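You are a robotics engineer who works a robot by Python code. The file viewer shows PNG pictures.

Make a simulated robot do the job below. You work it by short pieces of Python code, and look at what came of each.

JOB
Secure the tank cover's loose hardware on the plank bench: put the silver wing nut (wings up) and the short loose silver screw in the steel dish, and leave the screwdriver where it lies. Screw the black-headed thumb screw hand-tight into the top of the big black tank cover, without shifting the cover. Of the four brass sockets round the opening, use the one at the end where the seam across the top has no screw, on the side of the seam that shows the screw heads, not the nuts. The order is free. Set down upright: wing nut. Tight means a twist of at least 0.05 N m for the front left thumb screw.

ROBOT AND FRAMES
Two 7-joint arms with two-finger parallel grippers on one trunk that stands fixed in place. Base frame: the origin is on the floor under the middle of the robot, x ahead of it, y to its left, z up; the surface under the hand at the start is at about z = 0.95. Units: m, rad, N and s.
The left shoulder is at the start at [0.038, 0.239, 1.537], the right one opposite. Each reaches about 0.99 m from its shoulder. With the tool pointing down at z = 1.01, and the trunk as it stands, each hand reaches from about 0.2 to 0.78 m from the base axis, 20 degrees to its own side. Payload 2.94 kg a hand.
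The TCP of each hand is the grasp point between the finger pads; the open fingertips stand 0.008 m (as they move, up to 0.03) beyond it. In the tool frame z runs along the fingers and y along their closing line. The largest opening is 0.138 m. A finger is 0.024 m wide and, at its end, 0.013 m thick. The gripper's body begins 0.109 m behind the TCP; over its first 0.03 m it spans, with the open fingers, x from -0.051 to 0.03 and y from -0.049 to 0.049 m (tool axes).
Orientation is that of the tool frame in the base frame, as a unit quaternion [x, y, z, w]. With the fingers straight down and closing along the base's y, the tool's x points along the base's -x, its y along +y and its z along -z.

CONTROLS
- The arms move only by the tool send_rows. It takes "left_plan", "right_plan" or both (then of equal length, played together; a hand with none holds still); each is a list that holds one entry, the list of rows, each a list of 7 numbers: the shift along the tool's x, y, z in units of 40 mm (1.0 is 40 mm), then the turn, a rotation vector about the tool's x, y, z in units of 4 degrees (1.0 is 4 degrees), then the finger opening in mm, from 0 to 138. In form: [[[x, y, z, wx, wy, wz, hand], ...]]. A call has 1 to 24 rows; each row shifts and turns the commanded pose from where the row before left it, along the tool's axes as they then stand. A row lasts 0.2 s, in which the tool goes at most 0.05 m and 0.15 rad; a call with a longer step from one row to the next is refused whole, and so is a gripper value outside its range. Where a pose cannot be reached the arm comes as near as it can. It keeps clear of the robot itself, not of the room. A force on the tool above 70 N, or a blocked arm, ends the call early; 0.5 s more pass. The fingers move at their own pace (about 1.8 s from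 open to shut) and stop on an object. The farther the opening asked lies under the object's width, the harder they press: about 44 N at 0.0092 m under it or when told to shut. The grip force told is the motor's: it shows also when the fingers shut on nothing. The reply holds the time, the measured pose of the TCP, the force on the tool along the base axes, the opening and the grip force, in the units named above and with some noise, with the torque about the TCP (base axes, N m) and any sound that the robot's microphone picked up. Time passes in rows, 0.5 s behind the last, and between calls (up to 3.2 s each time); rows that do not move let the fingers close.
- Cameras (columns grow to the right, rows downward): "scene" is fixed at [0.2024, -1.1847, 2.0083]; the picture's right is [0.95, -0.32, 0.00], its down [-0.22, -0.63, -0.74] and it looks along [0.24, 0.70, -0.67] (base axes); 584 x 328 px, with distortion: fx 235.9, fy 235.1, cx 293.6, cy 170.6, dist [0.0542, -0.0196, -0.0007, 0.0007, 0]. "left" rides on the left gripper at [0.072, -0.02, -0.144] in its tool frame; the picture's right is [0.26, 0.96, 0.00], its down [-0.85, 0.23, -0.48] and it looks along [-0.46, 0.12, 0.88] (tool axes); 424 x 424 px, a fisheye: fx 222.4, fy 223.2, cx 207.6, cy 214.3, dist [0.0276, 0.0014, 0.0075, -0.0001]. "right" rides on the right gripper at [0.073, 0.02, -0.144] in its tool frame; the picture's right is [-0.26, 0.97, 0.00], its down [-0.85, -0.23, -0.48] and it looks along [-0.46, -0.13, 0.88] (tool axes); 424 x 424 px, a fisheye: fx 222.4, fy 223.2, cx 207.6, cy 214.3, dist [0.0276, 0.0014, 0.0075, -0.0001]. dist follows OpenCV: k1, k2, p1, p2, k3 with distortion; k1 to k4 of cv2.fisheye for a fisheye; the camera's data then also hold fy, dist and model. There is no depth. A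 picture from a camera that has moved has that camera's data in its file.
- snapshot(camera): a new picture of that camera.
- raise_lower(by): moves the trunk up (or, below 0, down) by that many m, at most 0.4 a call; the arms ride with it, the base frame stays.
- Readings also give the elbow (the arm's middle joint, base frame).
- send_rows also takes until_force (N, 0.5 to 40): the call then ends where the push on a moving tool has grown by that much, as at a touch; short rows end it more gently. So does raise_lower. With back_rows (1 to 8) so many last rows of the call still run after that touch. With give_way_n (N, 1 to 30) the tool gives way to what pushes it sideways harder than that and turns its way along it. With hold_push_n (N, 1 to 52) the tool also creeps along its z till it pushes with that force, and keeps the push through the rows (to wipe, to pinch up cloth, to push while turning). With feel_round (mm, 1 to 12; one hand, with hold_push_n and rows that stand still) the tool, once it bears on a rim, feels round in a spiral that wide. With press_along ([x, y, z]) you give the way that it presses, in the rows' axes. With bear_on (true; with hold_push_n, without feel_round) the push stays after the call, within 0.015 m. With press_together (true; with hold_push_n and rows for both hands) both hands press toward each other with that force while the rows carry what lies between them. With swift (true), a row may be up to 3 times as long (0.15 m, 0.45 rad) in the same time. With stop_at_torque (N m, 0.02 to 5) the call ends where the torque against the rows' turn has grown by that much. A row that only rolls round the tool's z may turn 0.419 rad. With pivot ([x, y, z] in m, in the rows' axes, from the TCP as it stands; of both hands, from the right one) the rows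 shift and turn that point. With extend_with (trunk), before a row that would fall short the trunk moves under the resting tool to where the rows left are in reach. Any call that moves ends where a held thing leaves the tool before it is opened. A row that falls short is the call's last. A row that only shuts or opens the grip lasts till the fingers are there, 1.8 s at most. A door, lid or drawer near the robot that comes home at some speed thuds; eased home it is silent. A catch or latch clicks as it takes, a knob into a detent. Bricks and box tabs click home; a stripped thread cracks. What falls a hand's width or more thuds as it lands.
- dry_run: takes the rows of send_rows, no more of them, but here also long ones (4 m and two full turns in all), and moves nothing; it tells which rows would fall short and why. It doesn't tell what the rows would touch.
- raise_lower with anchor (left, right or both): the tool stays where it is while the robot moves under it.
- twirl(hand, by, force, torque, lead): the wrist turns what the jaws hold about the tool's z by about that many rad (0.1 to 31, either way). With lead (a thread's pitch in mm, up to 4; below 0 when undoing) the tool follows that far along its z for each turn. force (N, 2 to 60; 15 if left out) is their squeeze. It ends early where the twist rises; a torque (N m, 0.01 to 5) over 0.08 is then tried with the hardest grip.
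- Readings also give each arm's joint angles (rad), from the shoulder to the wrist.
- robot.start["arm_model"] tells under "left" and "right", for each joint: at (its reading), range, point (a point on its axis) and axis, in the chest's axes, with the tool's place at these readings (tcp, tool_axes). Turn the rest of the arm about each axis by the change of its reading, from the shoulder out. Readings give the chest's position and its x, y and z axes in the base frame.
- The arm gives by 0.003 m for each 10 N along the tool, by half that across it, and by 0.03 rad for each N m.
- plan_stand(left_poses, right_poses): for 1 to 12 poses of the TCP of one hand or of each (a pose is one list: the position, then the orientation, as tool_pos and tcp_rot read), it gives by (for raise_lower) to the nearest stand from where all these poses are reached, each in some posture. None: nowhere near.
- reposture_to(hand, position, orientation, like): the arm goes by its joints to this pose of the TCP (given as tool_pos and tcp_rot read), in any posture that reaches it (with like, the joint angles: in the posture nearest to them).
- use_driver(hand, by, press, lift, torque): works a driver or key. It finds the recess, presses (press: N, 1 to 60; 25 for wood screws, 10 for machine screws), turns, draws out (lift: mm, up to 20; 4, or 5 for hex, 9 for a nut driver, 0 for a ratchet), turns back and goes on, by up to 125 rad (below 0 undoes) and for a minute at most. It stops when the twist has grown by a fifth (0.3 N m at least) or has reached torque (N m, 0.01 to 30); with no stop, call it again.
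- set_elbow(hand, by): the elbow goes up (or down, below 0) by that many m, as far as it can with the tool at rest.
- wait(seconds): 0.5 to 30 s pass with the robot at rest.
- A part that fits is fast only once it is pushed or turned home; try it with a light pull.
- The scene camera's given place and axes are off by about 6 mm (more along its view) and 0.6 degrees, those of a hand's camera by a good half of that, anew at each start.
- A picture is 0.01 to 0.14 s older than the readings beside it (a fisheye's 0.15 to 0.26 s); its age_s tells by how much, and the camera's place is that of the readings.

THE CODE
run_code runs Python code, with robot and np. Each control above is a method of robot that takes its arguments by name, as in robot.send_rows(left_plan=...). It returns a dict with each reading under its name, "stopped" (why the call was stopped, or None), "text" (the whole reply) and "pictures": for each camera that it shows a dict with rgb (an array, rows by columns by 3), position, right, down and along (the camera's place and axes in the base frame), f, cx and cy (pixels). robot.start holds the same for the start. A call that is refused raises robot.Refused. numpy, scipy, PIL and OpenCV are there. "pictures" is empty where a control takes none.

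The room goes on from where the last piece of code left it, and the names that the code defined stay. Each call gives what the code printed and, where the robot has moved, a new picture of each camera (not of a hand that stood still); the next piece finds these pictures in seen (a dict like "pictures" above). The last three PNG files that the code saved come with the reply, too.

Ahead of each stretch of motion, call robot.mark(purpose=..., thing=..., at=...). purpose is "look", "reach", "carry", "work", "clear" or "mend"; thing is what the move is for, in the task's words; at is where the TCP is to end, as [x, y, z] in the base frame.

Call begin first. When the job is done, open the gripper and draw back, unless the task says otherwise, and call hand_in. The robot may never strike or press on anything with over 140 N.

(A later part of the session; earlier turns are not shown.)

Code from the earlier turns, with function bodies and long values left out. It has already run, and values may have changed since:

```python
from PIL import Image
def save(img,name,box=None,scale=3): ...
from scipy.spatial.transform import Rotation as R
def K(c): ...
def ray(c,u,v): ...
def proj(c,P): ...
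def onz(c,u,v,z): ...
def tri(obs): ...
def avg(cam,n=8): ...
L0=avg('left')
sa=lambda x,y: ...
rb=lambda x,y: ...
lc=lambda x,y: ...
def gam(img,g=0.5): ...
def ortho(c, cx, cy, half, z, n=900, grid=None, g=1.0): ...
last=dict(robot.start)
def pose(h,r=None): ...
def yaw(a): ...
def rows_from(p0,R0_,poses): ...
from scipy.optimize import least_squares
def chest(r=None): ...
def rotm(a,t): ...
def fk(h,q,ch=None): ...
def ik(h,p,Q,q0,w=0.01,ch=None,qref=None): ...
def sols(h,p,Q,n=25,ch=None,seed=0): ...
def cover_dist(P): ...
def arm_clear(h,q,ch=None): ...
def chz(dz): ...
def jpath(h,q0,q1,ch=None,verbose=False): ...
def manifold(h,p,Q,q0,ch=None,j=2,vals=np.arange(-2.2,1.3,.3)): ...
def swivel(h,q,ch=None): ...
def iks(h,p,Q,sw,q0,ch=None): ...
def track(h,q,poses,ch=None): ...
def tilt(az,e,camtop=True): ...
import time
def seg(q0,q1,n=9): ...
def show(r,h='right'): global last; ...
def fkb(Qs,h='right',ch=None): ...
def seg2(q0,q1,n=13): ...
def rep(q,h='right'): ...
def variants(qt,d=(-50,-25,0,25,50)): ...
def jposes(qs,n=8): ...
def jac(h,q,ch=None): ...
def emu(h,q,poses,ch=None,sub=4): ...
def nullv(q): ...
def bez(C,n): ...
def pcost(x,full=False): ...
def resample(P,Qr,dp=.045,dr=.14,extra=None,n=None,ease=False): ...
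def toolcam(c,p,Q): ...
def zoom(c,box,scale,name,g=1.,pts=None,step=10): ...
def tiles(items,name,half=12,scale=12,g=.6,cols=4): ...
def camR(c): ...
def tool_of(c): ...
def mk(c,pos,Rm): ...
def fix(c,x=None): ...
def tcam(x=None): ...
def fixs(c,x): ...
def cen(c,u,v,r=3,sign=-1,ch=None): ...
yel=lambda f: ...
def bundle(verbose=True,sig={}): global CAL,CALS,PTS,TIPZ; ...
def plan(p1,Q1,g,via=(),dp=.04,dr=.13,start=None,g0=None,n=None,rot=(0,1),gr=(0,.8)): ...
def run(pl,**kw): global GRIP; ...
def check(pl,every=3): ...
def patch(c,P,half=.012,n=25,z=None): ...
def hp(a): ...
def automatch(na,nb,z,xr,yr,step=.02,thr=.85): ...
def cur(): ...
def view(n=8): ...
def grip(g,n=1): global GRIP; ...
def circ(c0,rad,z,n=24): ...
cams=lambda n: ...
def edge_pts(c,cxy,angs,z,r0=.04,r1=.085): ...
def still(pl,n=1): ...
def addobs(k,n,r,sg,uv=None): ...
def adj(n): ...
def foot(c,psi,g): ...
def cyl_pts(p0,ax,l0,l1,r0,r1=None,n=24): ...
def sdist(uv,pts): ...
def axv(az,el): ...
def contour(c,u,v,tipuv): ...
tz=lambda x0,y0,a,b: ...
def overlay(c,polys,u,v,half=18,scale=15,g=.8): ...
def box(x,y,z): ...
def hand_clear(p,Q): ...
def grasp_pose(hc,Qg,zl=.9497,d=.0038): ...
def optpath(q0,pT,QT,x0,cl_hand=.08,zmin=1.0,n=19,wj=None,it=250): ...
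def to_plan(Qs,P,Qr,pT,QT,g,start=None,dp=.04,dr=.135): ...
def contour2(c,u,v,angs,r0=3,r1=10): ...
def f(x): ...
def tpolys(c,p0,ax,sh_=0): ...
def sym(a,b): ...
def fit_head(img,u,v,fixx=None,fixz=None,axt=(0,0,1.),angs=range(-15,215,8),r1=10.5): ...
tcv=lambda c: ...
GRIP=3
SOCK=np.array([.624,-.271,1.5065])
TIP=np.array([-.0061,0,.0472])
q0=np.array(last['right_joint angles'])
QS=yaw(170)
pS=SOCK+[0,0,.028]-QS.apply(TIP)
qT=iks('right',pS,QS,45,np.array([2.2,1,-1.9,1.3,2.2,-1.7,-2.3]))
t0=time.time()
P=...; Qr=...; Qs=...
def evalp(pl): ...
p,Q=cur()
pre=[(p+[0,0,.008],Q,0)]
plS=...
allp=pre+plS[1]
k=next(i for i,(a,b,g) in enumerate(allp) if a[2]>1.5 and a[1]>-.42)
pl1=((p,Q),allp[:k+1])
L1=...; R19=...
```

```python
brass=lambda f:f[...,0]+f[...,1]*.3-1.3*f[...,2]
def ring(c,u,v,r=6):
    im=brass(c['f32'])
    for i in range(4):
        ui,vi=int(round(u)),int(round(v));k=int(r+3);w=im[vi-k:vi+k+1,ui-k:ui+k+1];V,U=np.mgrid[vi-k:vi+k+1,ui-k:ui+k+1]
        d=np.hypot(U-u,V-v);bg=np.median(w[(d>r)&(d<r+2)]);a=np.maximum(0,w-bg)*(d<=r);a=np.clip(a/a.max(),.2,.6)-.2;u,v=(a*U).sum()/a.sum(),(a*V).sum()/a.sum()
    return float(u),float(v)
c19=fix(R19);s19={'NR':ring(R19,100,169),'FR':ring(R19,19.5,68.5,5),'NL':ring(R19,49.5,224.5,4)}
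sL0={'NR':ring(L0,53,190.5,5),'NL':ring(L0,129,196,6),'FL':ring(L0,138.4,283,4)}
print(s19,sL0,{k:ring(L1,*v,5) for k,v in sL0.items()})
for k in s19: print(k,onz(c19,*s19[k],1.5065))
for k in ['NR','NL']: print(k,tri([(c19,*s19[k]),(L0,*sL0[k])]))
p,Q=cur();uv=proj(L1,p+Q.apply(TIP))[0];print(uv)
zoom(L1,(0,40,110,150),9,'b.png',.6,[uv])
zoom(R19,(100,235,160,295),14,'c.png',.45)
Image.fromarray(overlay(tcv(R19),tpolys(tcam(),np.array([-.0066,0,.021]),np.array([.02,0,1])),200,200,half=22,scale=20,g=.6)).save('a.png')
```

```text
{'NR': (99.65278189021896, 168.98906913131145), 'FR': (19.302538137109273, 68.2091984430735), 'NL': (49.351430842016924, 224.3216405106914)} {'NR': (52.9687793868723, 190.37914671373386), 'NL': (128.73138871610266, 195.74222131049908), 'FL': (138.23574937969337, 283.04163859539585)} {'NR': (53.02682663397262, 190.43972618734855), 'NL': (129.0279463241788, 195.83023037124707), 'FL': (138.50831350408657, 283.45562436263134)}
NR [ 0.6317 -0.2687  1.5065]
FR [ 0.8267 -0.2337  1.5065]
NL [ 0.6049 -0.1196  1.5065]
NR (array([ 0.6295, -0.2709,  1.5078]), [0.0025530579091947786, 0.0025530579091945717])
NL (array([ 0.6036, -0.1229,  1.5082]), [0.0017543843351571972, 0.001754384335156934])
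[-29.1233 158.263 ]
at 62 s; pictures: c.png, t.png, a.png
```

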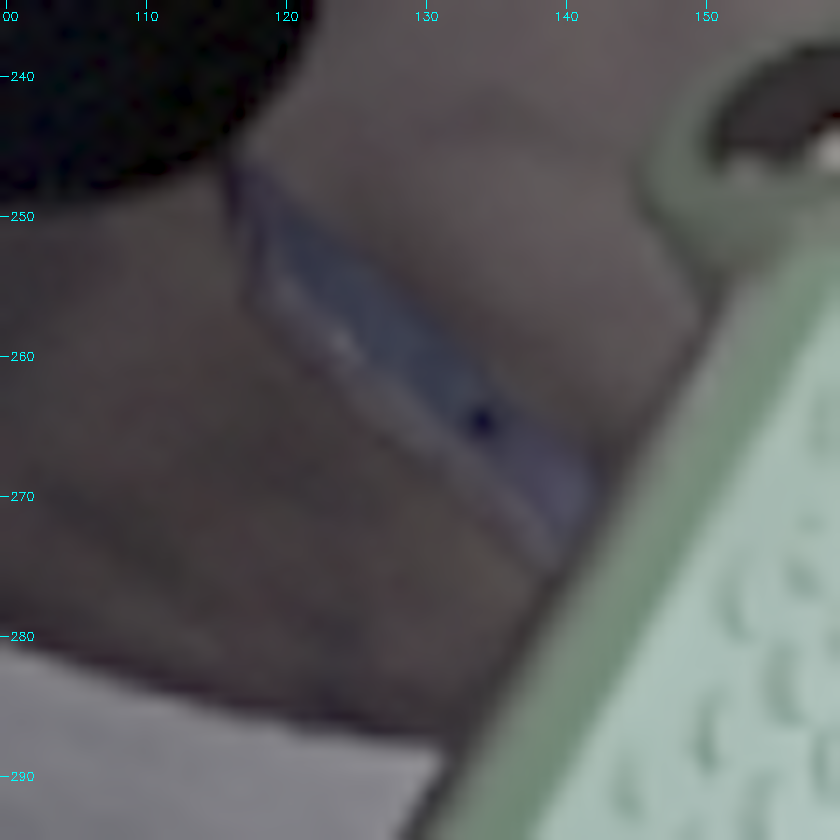

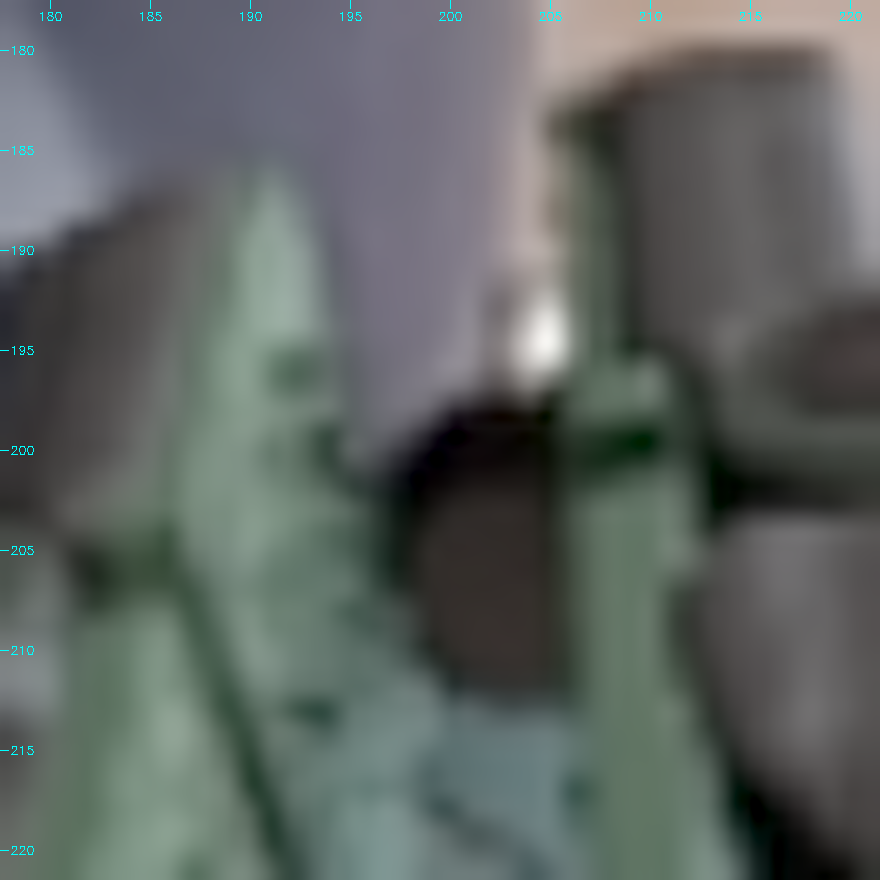

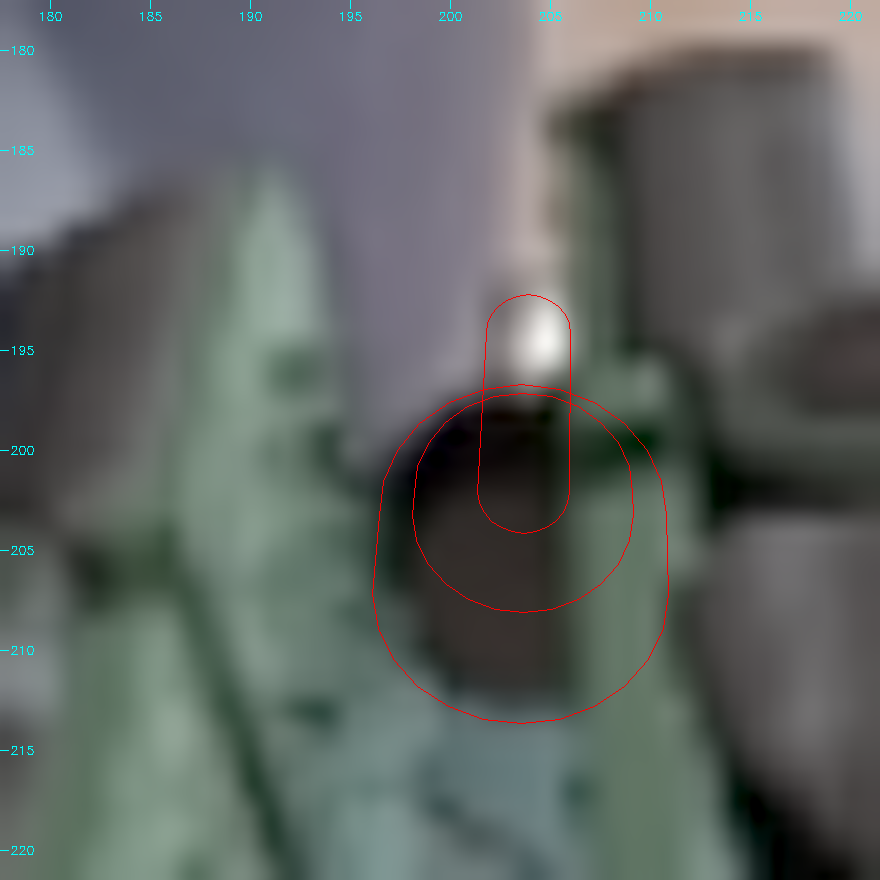

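```python
SOCK=np.array([.6315,-.269,1.507]);AXT=np.array([.028,0,1.]);AXT/=np.linalg.norm(AXT);HT=np.array([-.0061,0,.021]);TIP=HT+AXT*.0262
QREL=R.from_rotvec([0,-np.arcsin(AXT[0]),0]);QS=yaw(170)*QREL;print(QS.apply(AXT),TIP)
pS=SOCK+[0,0,.014]-QS.apply(TIP)
pl=plan(pS+[0,0,.004],QS,0,via=[pS+[-.005,-.01,.05]],dp=.022,g0=0);pl=(pl[0],pl[1]+[(pS,QS,0)])
if check(pl):
    run(still(pl,2));R20=view();L2=avg('left',16);c20=fix(R20)
    zoom(L2,(10,140,90,220),12,'b.png',.6)
    z=zoom(R20,(175,165,230,220),16,'a.png',.55,proj(c20,[SOCK]),5)
```

```text
[-0.  0. -1.] [-0.0054  0.      0.0472]
2 [ 0.594 -0.352  1.624] [ 2.04  1.13 -1.43  1.21  2.02 -1.98 -2.38] 0.0 0.002 [ 0.28 -0.45  1.73] 0.214
5 [ 0.622 -0.301  1.607] [ 2.02  1.01 -1.44  1.14  2.02 -1.95 -2.34] 0.0 0.003 [ 0.31 -0.41  1.73] 0.197
8 [ 0.638 -0.27   1.572] [ 1.98  0.95 -1.44  1.14  2.02 -1.89 -2.31] 0.0 0.001 [ 0.33 -0.39  1.72] 0.162
9 [ 0.638 -0.27   1.568] [ 1.98  0.96 -1.44  1.16  2.02 -1.88 -2.3 ] 0.0 0.001 [ 0.33 -0.4   1.71] 0.158
10 every row is in reach
t 64.0 stopped: None
  _tool_pos [0.6374, -0.2685, 1.5646];  _tcp_rot [0.996, -0.088, -0.013, -0.002];  _force [-0.7, 0.0, 0.1];  _moment [-0.04, -0.03, 0.01];  _finger_gap 0.0116;  _gripper_force 30.2;  _joint angles [2.046, 0.96, -1.581, 1.166, 2.1, -1.819, -2.323];  _elbow [0.3206, -0.3938, 1.7265]; chest [0.0, -0.0007, 1.5018]
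   ["right joints allow a turn about the tool's z of: [5.585, -0.698]"]
  now [ 0.6378 -0.2683  1.5652] off [-0.2884  1.8488 -2.7955] mm [ 0.07 -0.13 -0.09] deg
at 64 s; pictures: scene, right, b.png, a.png
```

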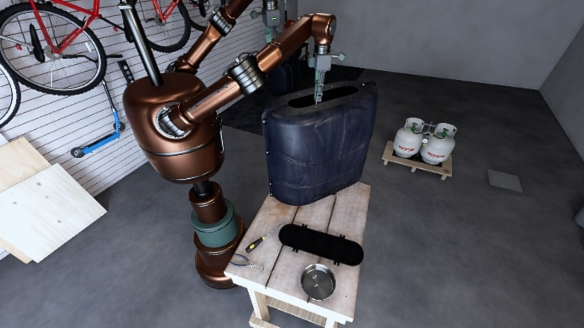

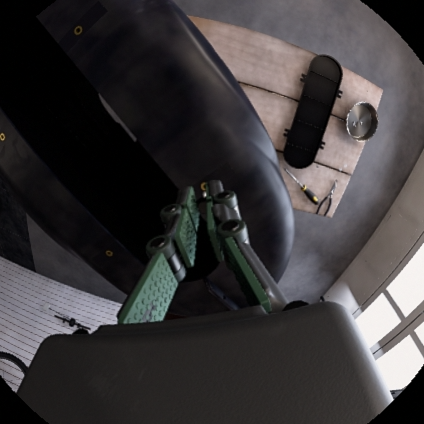

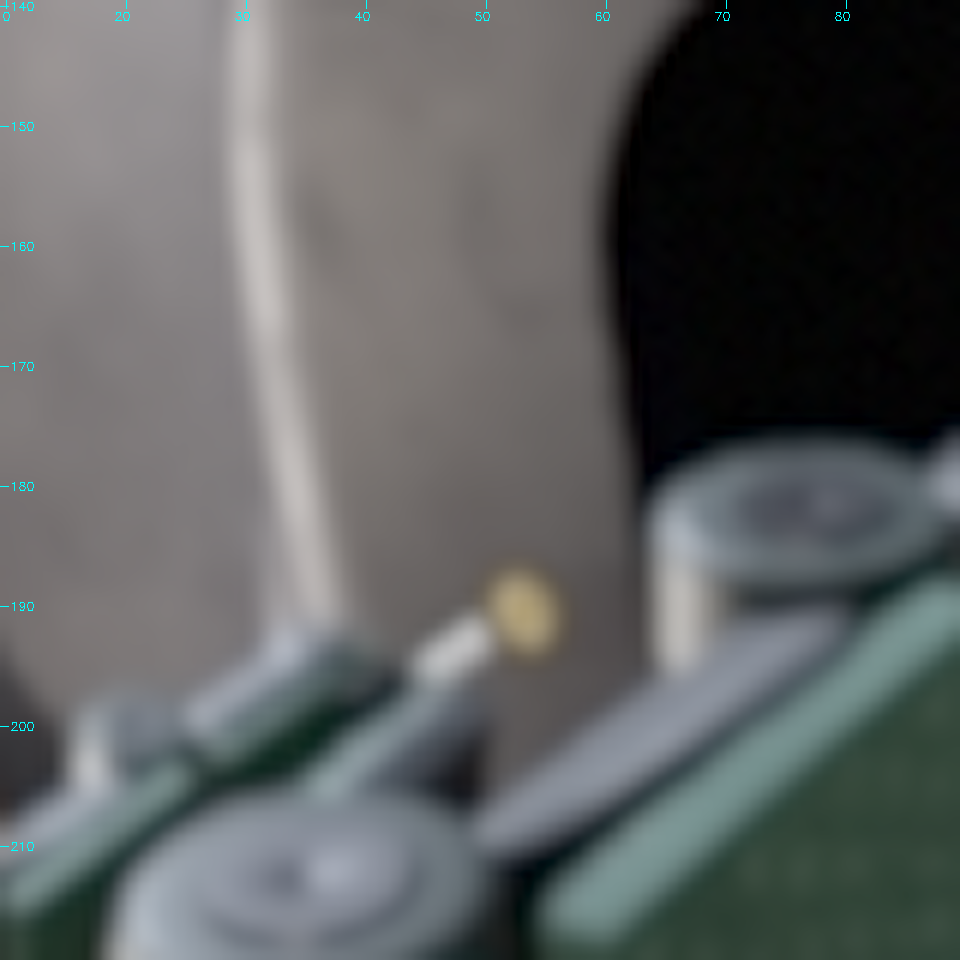

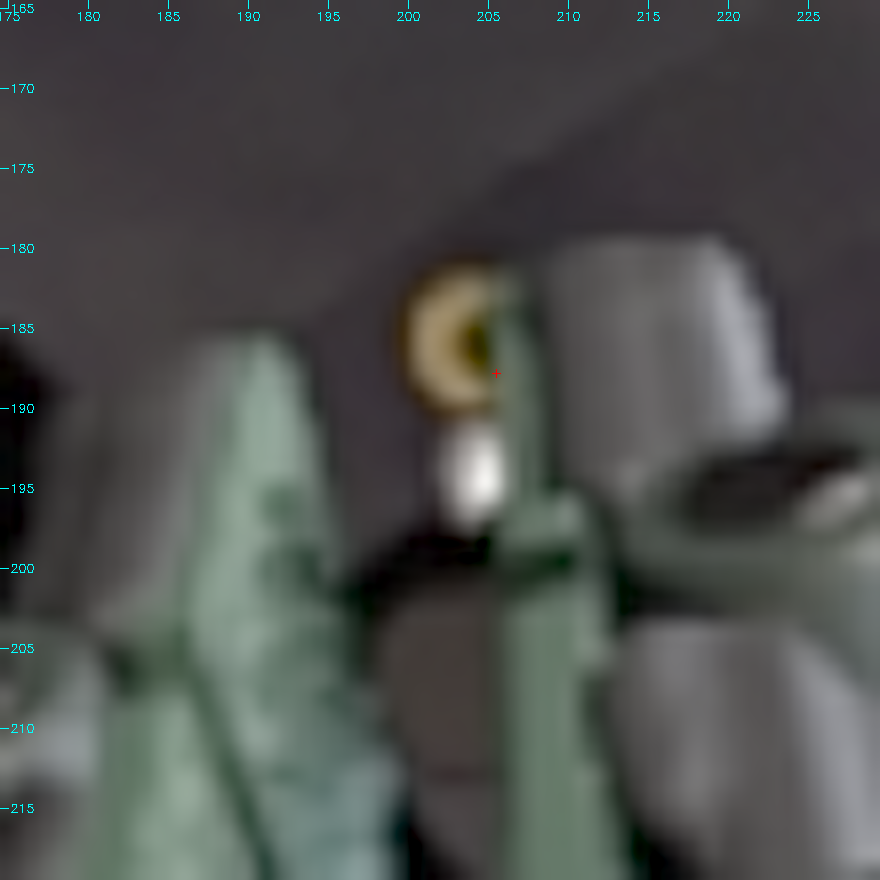

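```python
def fit_ring(c,img,P0,umax=205.2,half=8):
    u0,v0=np.round(proj(c,P0)[0]).astype(int);V,U=np.mgrid[v0-half:v0+half+1,u0-half:u0+half+1];m=(U<=umax)&(V<=190.5)
    B=brass(img['f32'])[V[m],U[m]];XY=np.array([onz(c,u,v,P0[2])[:2] for u,v in zip(U[m],V[m])])*1000
    from scipy.special import erf
    def f(x):
        d=np.linalg.norm(XY-x[:2],axis=1);return x[4]+x[5]*.5*(1-erf((d-x[2])/x[7]))-x[6]*.5*(1-erf((d-x[3])/x[7]))-Lm
    Lm=img['f32'][V[m],U[m]][:,:2].mean(1)
    s=least_squares(f,[*(P0[:2]*1000),4.5,2,10,90,80,.8]);return s.x
P_=onz(c20,204.7,185.8,1.507);x=fit_ring(c20,R20,P_);print(x);uvS=proj(c20,[x[0]/1000,x[1]/1000,1.507])[0];print(uvS)
s20={'NR':uvS,'FR':ring(R20,78.5,30,6),'NL':ring(R20,109,253,5)}
for k in s20: print(k,tri([(c19,*s19[k]),(c20,*s20[k])]))
p,Q=cur();tipW=p+Q.apply(TIP);print('tip',tipW,proj(c20,tipW))
# left view: shank line against the socket
d=L2['f32'].mean(2);w=d[188:199,42:52]-0;V,U=np.mgrid[188:199,42:52];bl=L2['f32'][188:199,42:52,2];a=np.maximum(0,bl-bl.max()*.55);uc,vc=(a*U).sum()/a.sum(),(a*V).sum()/a.sum();print('shank',uc,vc)
sk=ring(L1,53,190.4,5);sk2=ring(L2,53,190.4,5);print(sk,sk2,ring(L1,129,196,6),ring(L2,129,196,6))
for zs in [1.503,1.505,1.507,1.509]:
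    S_=onz(c20,*uvS,zs);off=np.array(sk)-proj(L2,S_)[0];a_,b_=proj(L2,[tipW,tipW+[0,0,.012]])+off;t=(b_-a_)/np.linalg.norm(b_-a_);n_=np.array([-t[1],t[0]])
    print(zs,(S_-tipW)*1000,'tip px',a_,'shank off line px',((np.array([uc,vc])-a_)@n_).round(2))
```

```text
[ 633.5619 -269.2211    4.3463    2.0553   14.4757   72.1792   65.418
    0.7464]
[204.8424 186.0272]
NR (array([ 0.6322, -0.2684,  1.505 ]), [0.0007019619057294499, 0.0007019619057294772])
FR (array([ 0.8262, -0.2347,  1.5078]), [0.0003525116388739709, 0.00035251163887408706])
NL (array([ 0.605 , -0.1183,  1.5044]), [0.0007581885546685987, 0.0007581885546685636])
tip [ 0.6313 -0.2671  1.5182] [[203.72   193.5363]]
shank 47.230416768847526 194.07252474928043
(53.02682663397262, 190.43972618734855) (53.13429820864999, 190.53441401726224) (129.03239679194755, 195.82043913053943) (128.87283036517647, 195.79197467983147)
1.503 [  0.7498  -1.3763 -15.1914] tip px [ 48.9329 193.6753] shank off line px 0.7
1.505 [  1.4965  -1.7575 -13.1914] tip px [ 49.6817 192.9041] shank off line px 0.53
1.507 [  2.2432  -2.1387 -11.1914] tip px [ 50.4328 192.1283] shank off line px 0.36
1.509 [ 2.9899 -2.5198 -9.1914] tip px [ 51.1862 191.3479] shank off line px 0.19
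at 64 s; pictures: none, as the robot has not moved
```

```python
def shift(d,n=3,g=None,nstill=2,**kw):
    p,Q=cur();g=GRIP if g is None else g;dt=Q.inv().apply(d)/.04/n
    r=robot.send_rows(right_plan=[[[*map(float,dt),0,0,0,g]]*n+[[0,0,0,0,0,0,g]]*nstill],**kw);show(r);print('  now',cur()[0],'moved',(cur()[0]-p)*1000);return r
shift([.0018,-.0019,-.0085])
R21=view(12);L3=avg('left',16);c21=fix(R21);p,Q=cur();tipW=p+Q.apply(TIP);print(tipW,Q.apply(AXT))
zoom(L3,(25,165,75,215),16,'b.png',.6,step=5)
z=zoom(R21,(185,175,225,215),22,'a.png',.55,proj(c21,np.vstack([circ(tipW,.00435,1.506,12),[[*tipW[:2],1.506]]])),5)
s21={'FR':ring(R21,*proj(c21,[.8262,-.2347,1.5078])[0],6),'NL':ring(R21,*proj(c21,[.605,-.1183,1.5044])[0],5)}
for k in s21: print(k,(onz(c21,*s21[k],1.506)-onz(c20,*s20[k],1.506)+onz(c20,*uvS,1.506)-tipW)*1000)
```

```text
t 65.3 stopped: None
  _tool_pos [0.6381, -0.271, 1.5554];  _tcp_rot [0.996, -0.088, -0.013, -0.002];  _force [-0.4, 1.4, -0.3];  _moment [-0.01, 0.01, 0.0];  _finger_gap 0.0116;  _gripper_force 30.1;  _joint angles [2.032, 0.972, -1.581, 1.19, 2.093, -1.803, -2.32];  _elbow [0.3228, -0.3975, 1.7283]; chest [-0.0003, -0.0007, 1.5018]
   ["right joints allow a turn about the tool's z of: [5.585, -0.698]"]
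  now [ 0.638  -0.2706  1.5558] moved [ 0.1719 -2.2807 -9.4546]
[ 0.6315 -0.2694  1.5087] [ 0.0021  0.0007 -1.    ]
FR [ 0.9679  0.0119 -2.7373]
NL [ 0.4963  0.5859 -2.7373]
at 65 s; pictures: scene, right, b.png, a.png
```

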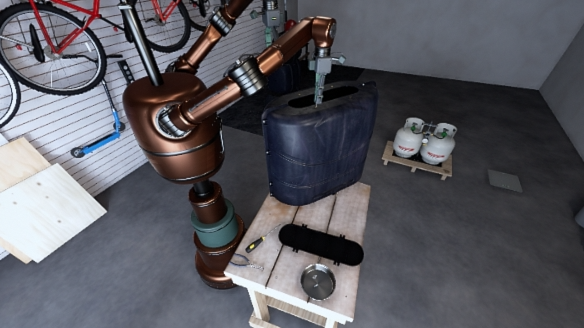

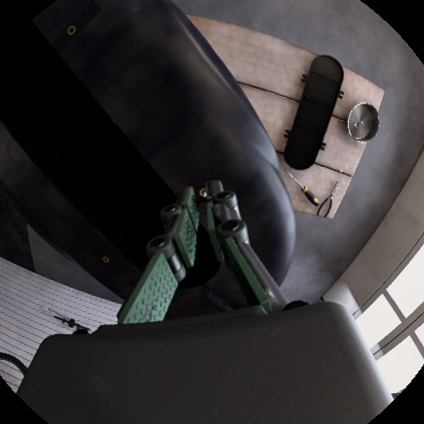

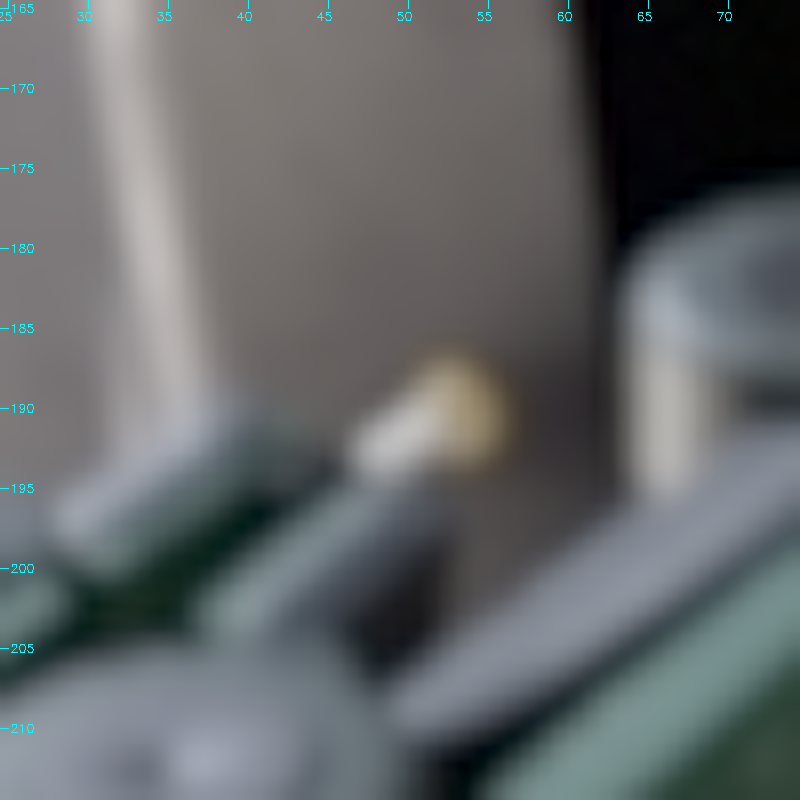

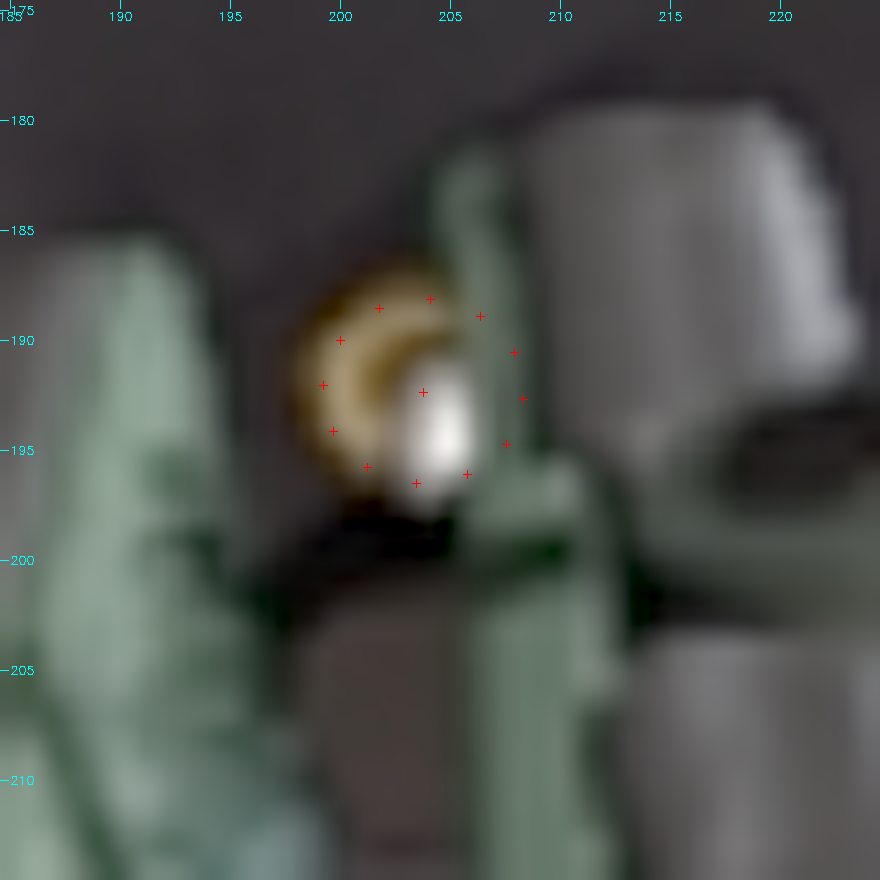

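```python
p,Q=cur();rows=[]
for i in range(14):
    d=np.array([.0006,.0005,-.0003]) if i==0 else np.array([0,0,-.0008])
    rows.append([*map(float,Q.inv().apply(d)/.04),0,0,0,0])
r=robot.send_rows(right_plan=[rows],until_force=3);show(r)
def look_sock():
    global Rv,Lv
    Rv=view(10);Lv=avg('left',12);p,Q=cur();print('tcp',p,'tip',p+Q.apply(TIP),Q.apply(AXT),'yaw',np.degrees(np.arctan2(*(-Q.apply([1,0,0]))[1::-1])).round(1),'cover px',np.round(ring(Lv,129,196,6),2),np.round(ring(Lv,138.4,283,4),2))
    zoom(Lv,(25,165,75,215),16,'b.png',.6,step=5)
    zoom(Rv,(180,172,230,222),16,'a.png',.55,step=5)
    Image.fromarray(np.hstack([np.array(Image.open('a.png')),np.array(Image.open('b.png'))])).save('c.png')
    import os;os.remove('a.png');os.remove('b.png')
look_sock()
```

```text
t 68.5 stopped: None
  _tool_pos [0.6408, -0.2694, 1.5472];  _tcp_rot [0.996, -0.088, -0.013, -0.002];  _force [0.3, 0.0, 0.3];  _moment [0.03, 0.01, -0.04];  _finger_gap 0.0116;  _gripper_force 29.8;  _joint angles [2.016, 0.977, -1.578, 1.211, 2.086, -1.785, -2.309];  _elbow [0.3204, -0.3982, 1.7202]; chest [-0.0003, -0.0007, 1.5018]
   ["right joints allow a turn about the tool's z of: [5.585, -0.698]"]
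tcp [ 0.6406 -0.2692  1.5466] tip [ 0.6341 -0.268   1.4996] [ 0.0016  0.0011 -1.    ] yaw 169.9 cover px [128.78 195.78] [138.31 283.32]
at 68 s; pictures: scene, right, c.png
```

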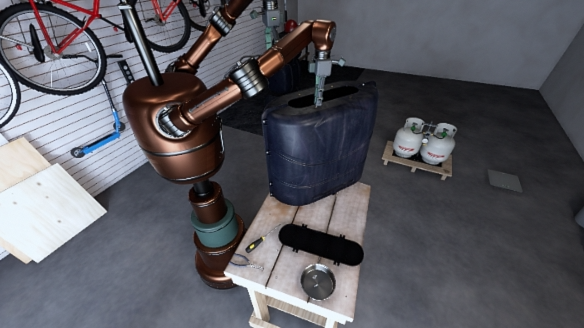

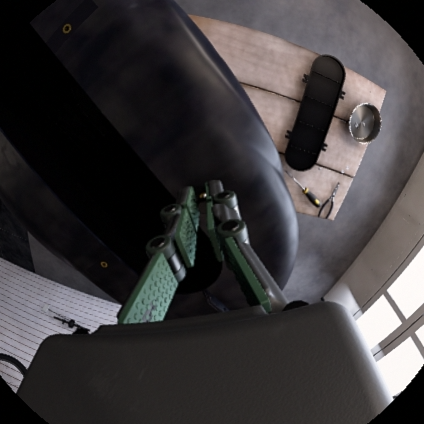

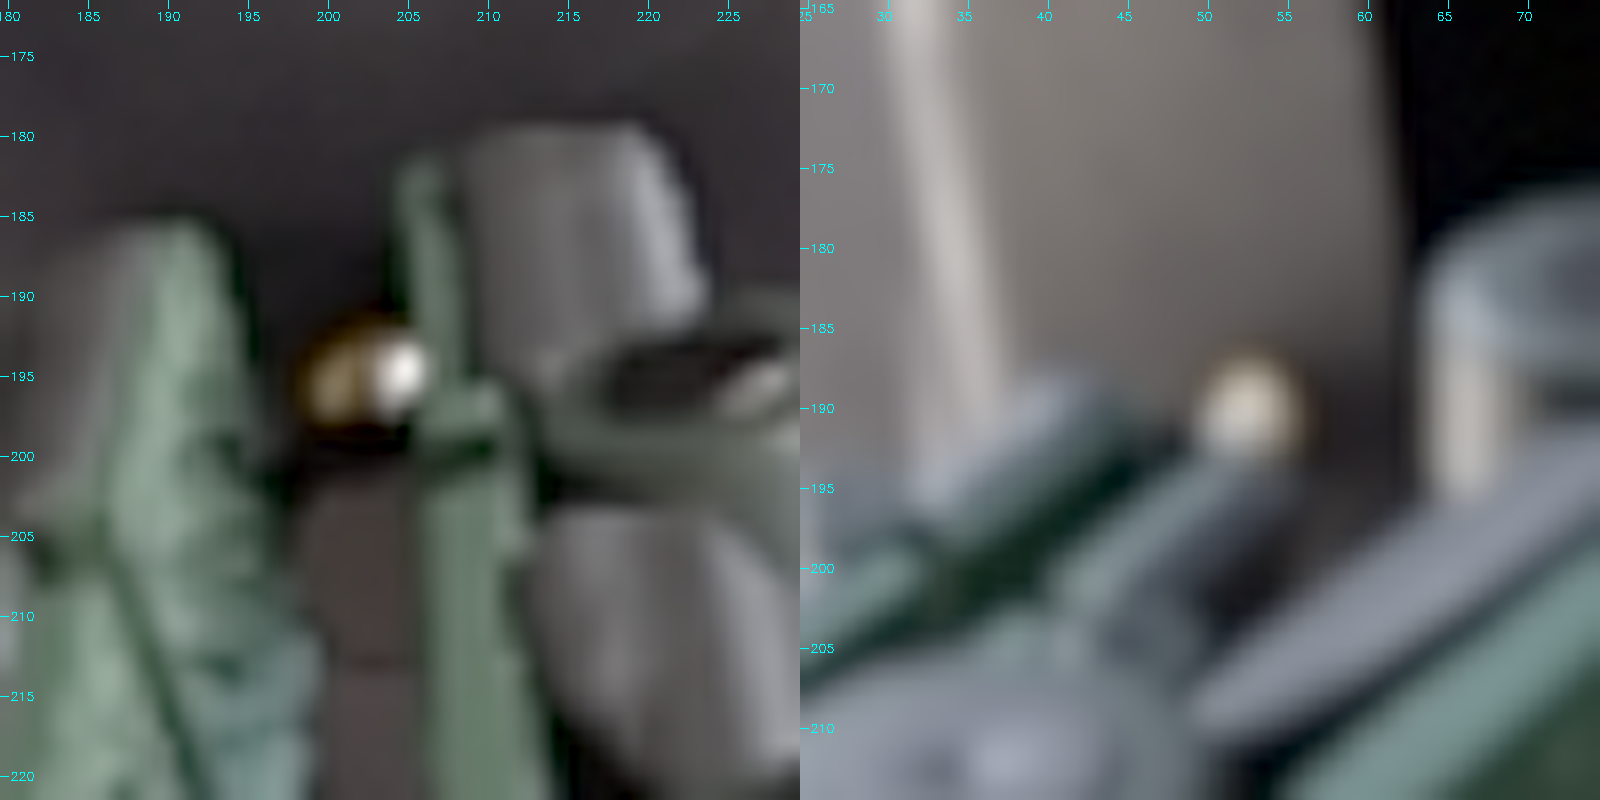

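```python
p,Q=cur();rows=[[*map(float,Q.inv().apply([0,0,-.0008])/.04),0,0,0,0]]*14
r=robot.send_rows(right_plan=[rows],until_force=3);show(r);look_sock()
```

```text
t 70.2 stopped: stopped in row 6 (right hand): the force on the tool changed by as much as was asked; the commanded pose now lies on the row's line, as far along as the tool got
  _tool_pos [0.6386, -0.2683, 1.5424];  _tcp_rot [0.996, -0.088, -0.013, -0.003];  _force [0.8, -1.7, 1.2];  _moment [0.05, 0.02, 0.0];  _finger_gap 0.0116;  _gripper_force 30.3;  _joint angles [2.011, 0.981, -1.576, 1.222, 2.084, -1.778, -2.306];  _elbow [0.3208, -0.4017, 1.7198]; chest [-0.0001, -0.0009, 1.5018]
   ["right joints allow a turn about the tool's z of: [5.585, -0.698]", "stopped in row 6 (right hand): the force on the tool changed by as much as was asked; the commanded pose now lies on the row's line, as far along as the tool got"]
tcp [ 0.6389 -0.2693  1.5422] tip [ 0.6324 -0.268   1.4952] [ 0.0025  0.003  -1.    ] yaw 169.9 cover px [128.89 195.78] [138.19 283.48]
at 70 s; pictures: scene, right, c.png
```

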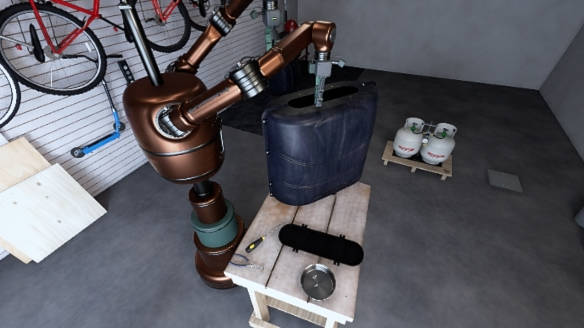

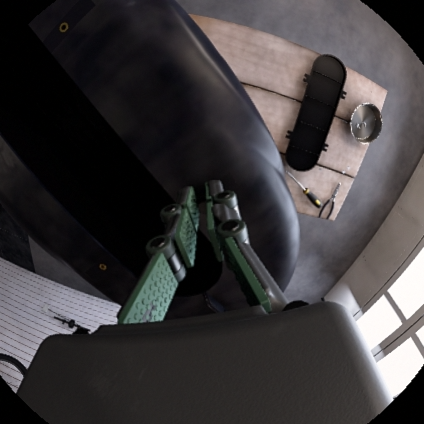

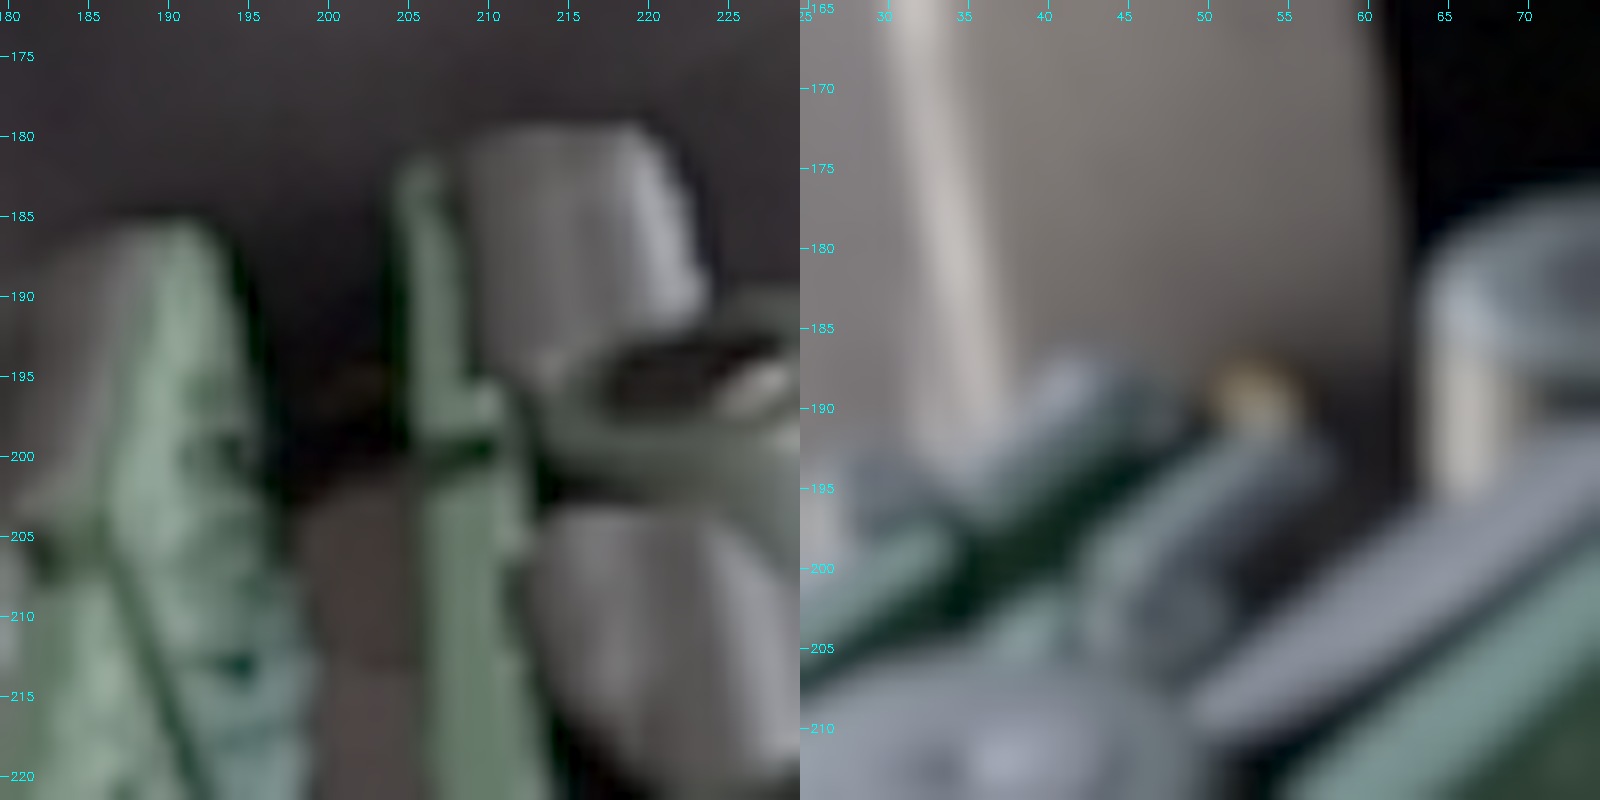

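```python
p,Q=cur();headW=p+Q.apply(HT);QV=yaw(170);pv=headW+[0,0,.0228];print(headW,pv)
robot.mark(purpose='work',thing='black-headed thumb screw',at=[float(v) for v in pv-[0,0,.005]])
pl=plan(pv,QV,20,n=3,g0=20);pl=(pl[0],[(p,Q,20)]+pl[1])
run(still(pl,1));look_sock()
```

```text
[ 0.6323 -0.2681  1.5214] [ 0.6323 -0.2681  1.5442]
t 72.1 stopped: None
  _tool_pos [0.6333, -0.2682, 1.5433];  _tcp_rot [0.996, -0.085, -0.003, 0.001];  _force [0.5, -0.9, -1.3];  _moment [-0.01, 0.0, 0.0];  _finger_gap 0.0202;  _gripper_force 0.3;  _joint angles [2.019, 1.009, -1.573, 1.279, 2.075, -1.763, -2.281];  _elbow [0.3153, -0.4075, 1.7242]; chest [-0.0002, -0.0006, 1.5018]
   ["right joints allow a turn about the tool's z of: [5.585, -0.698]"]
  now [ 0.6333 -0.2684  1.5441] off [ 1.0007 -0.2862 -0.1233] mm [-0.06  0.34  0.2 ] deg
tcp [ 0.6333 -0.2684  1.5441] tip [ 0.6278 -0.2675  1.4969] [ 0.0217 -0.0058 -0.9997] yaw 170.2 cover px [128.9  195.86] [138.3  283.49]
at 72 s; pictures: scene, right, c.png
```

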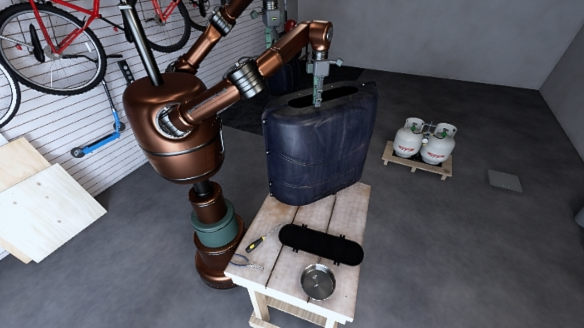

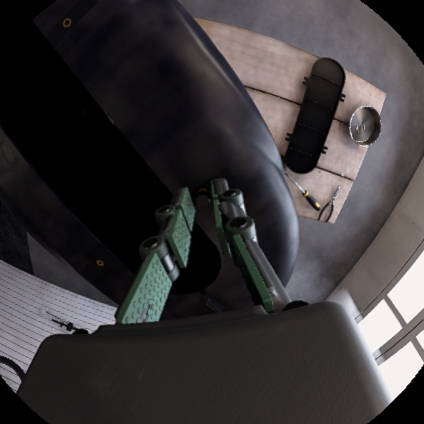

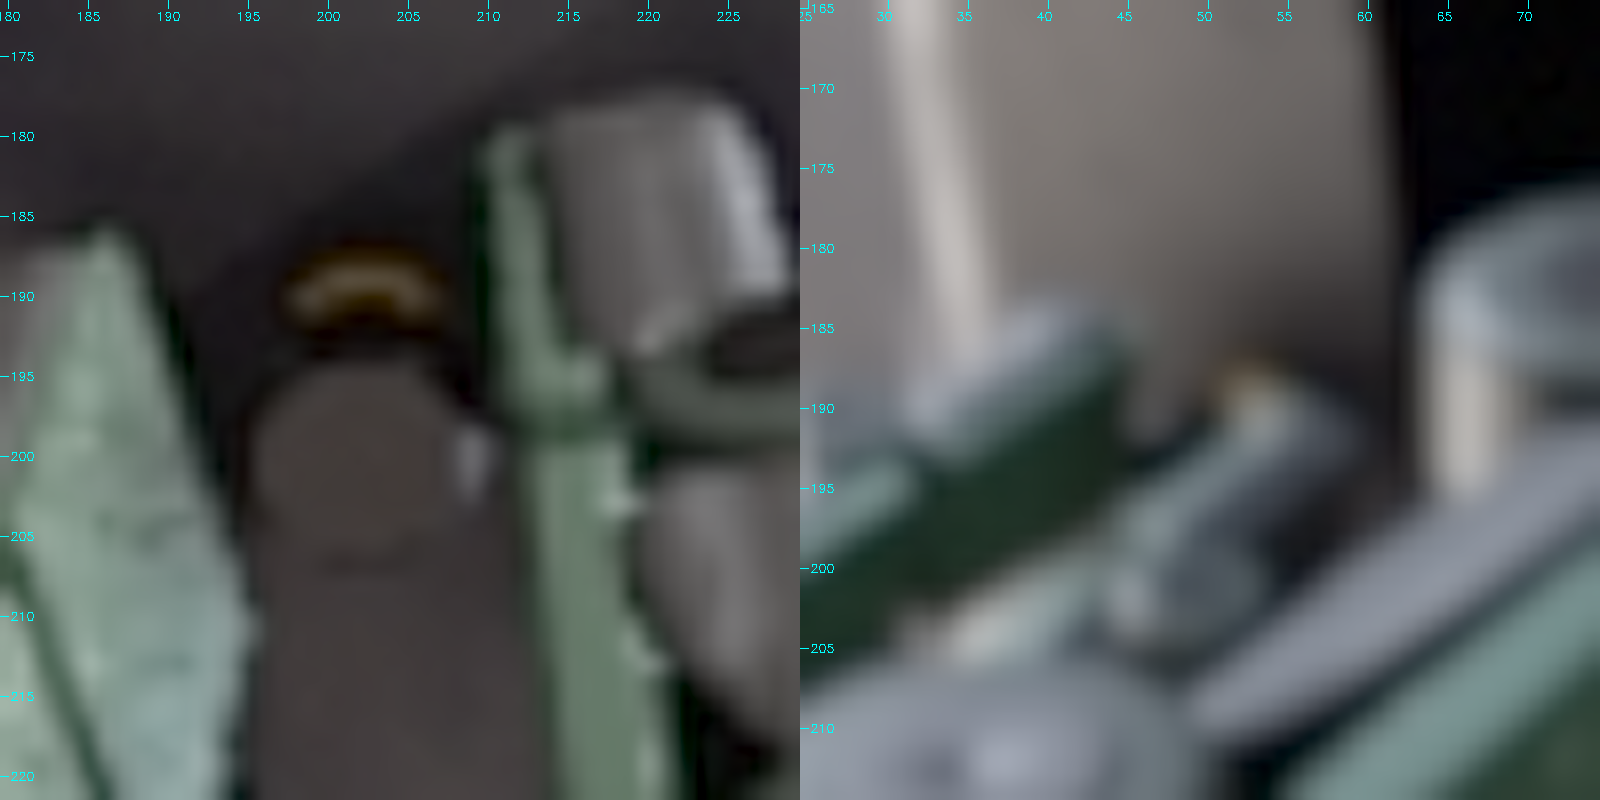

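```python
def show_center(zh,zs,name='a.png'):
    tc=tcv(Rv);im=dict(tc);im['f32']=np.clip(Rv['f32']*4,0,255)
    Image.fromarray(overlay(im,[proj(tc,circ([0,0],.006,zh)),proj(tc,circ([0,0],.00435,zs))],202,197,half=18,scale=24,g=.8)).save(name)
p,Q=cur();zs=p[2]-1.506;zh=p[2]-1.5214;print(zh,zs,proj(tcam(),[[0,0,zh],[0,0,zs]]))
show_center(zh,zs)
cv=fix(Rv)
SK={k:tri([(c19,*s19[k]),(c20,*s20[k])])[0] for k in s20}
for k in ['FR','NL']:
    uv=ring(Rv,*proj(cv,SK[k])[0],6);print(k,Q.inv().apply(onz(cv,*uv,1.506)-onz(c20,*s20[k],1.506)+onz(c20,*uvS,1.506)-p)*1000)
```

```text
0.022680892293335253 0.03808089229333533 [[201.3954 199.4466]
 [201.8901 192.2263]]
FR [-0.1541  0.7676 38.084 ]
NL [-0.0875  0.0733 38.0822]
at 72 s; pictures: t.png, a.png
```

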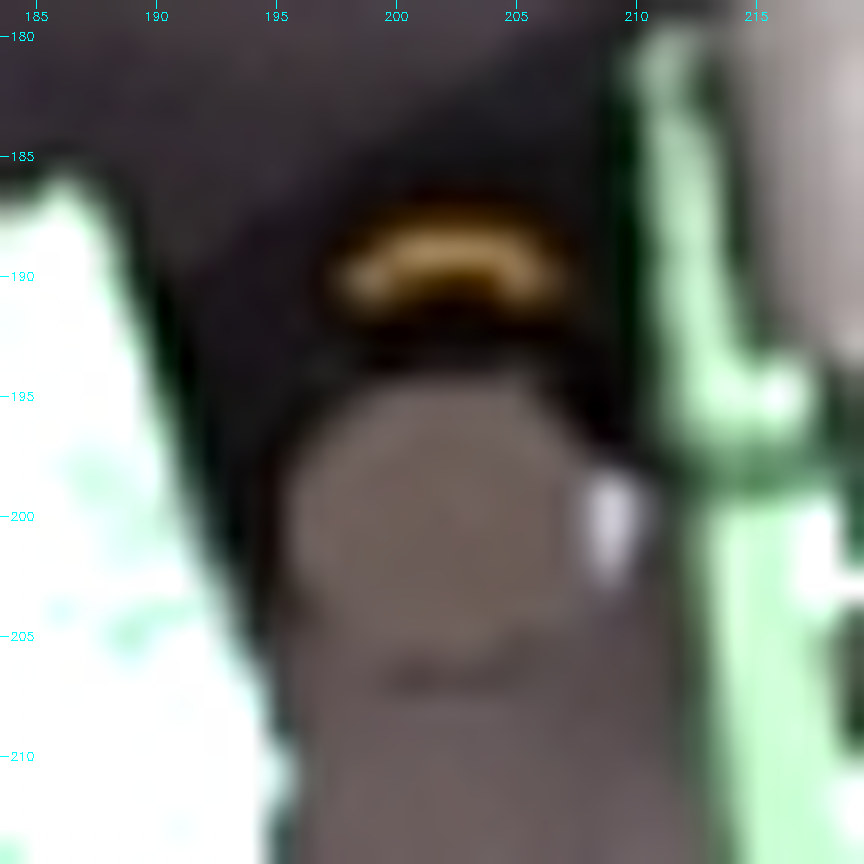

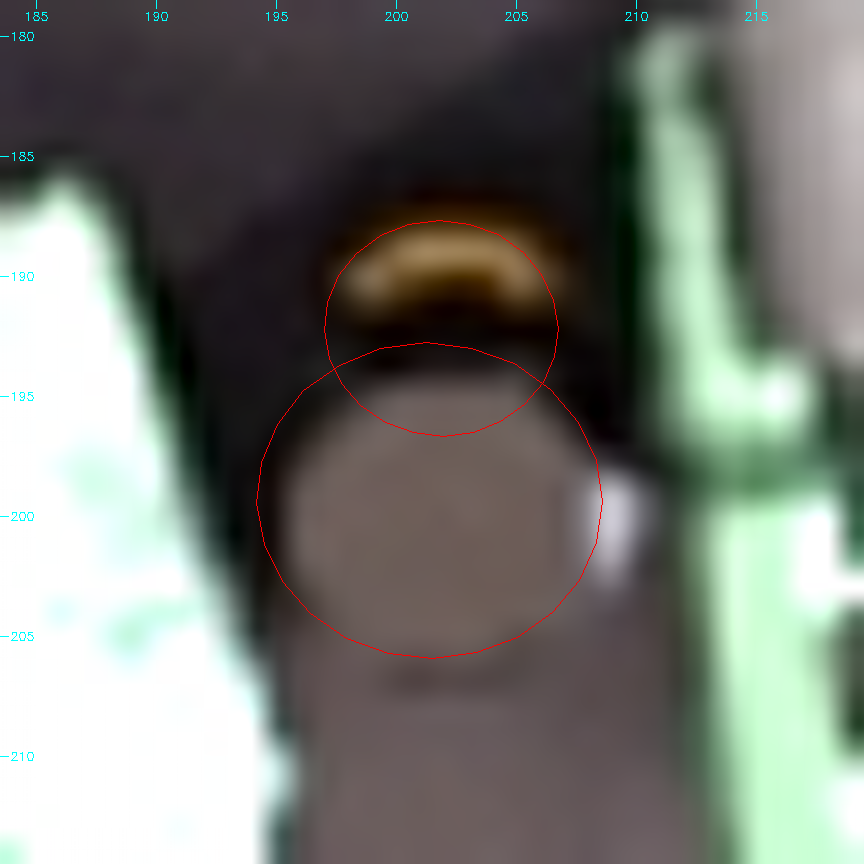

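```python
r=robot.twirl(hand='right',by=12.6,force=15,torque=0.1,lead=0.7);show(r);GRIP=r['right_finger_gap']*1000
look_sock();p,Q=cur();show_center(p[2]-1.5214+.0014,p[2]-1.506)
```

```text
t 107.0 stopped: None
  _tool_pos [0.6333, -0.2692, 1.5427];  _tcp_rot [0.072, 0.997, 0.003, -0.01];  _force [-0.7, 0.5, -0.5];  _moment [-0.01, 0.03, -0.03];  _finger_gap 0.019;  _gripper_force 0.0;  _joint angles [1.738, 0.963, -1.063, 1.286, 1.812, -2.005, 0.929];  _elbow [0.3445, -0.4202, 1.6532]; chest [-0.0001, -0.0009, 1.5018]
   ['fingers rolled: 12.601', 'strokes: 7']
tcp [ 0.6334 -0.2692  1.5425] tip [ 0.6378 -0.2696  1.4952] [-0.0476  0.012  -0.9988] yaw -8.2 cover px [128.48 195.69] [137.94 283.36]
at 107 s; pictures: scene, right, c.png, t.png, a.png
```

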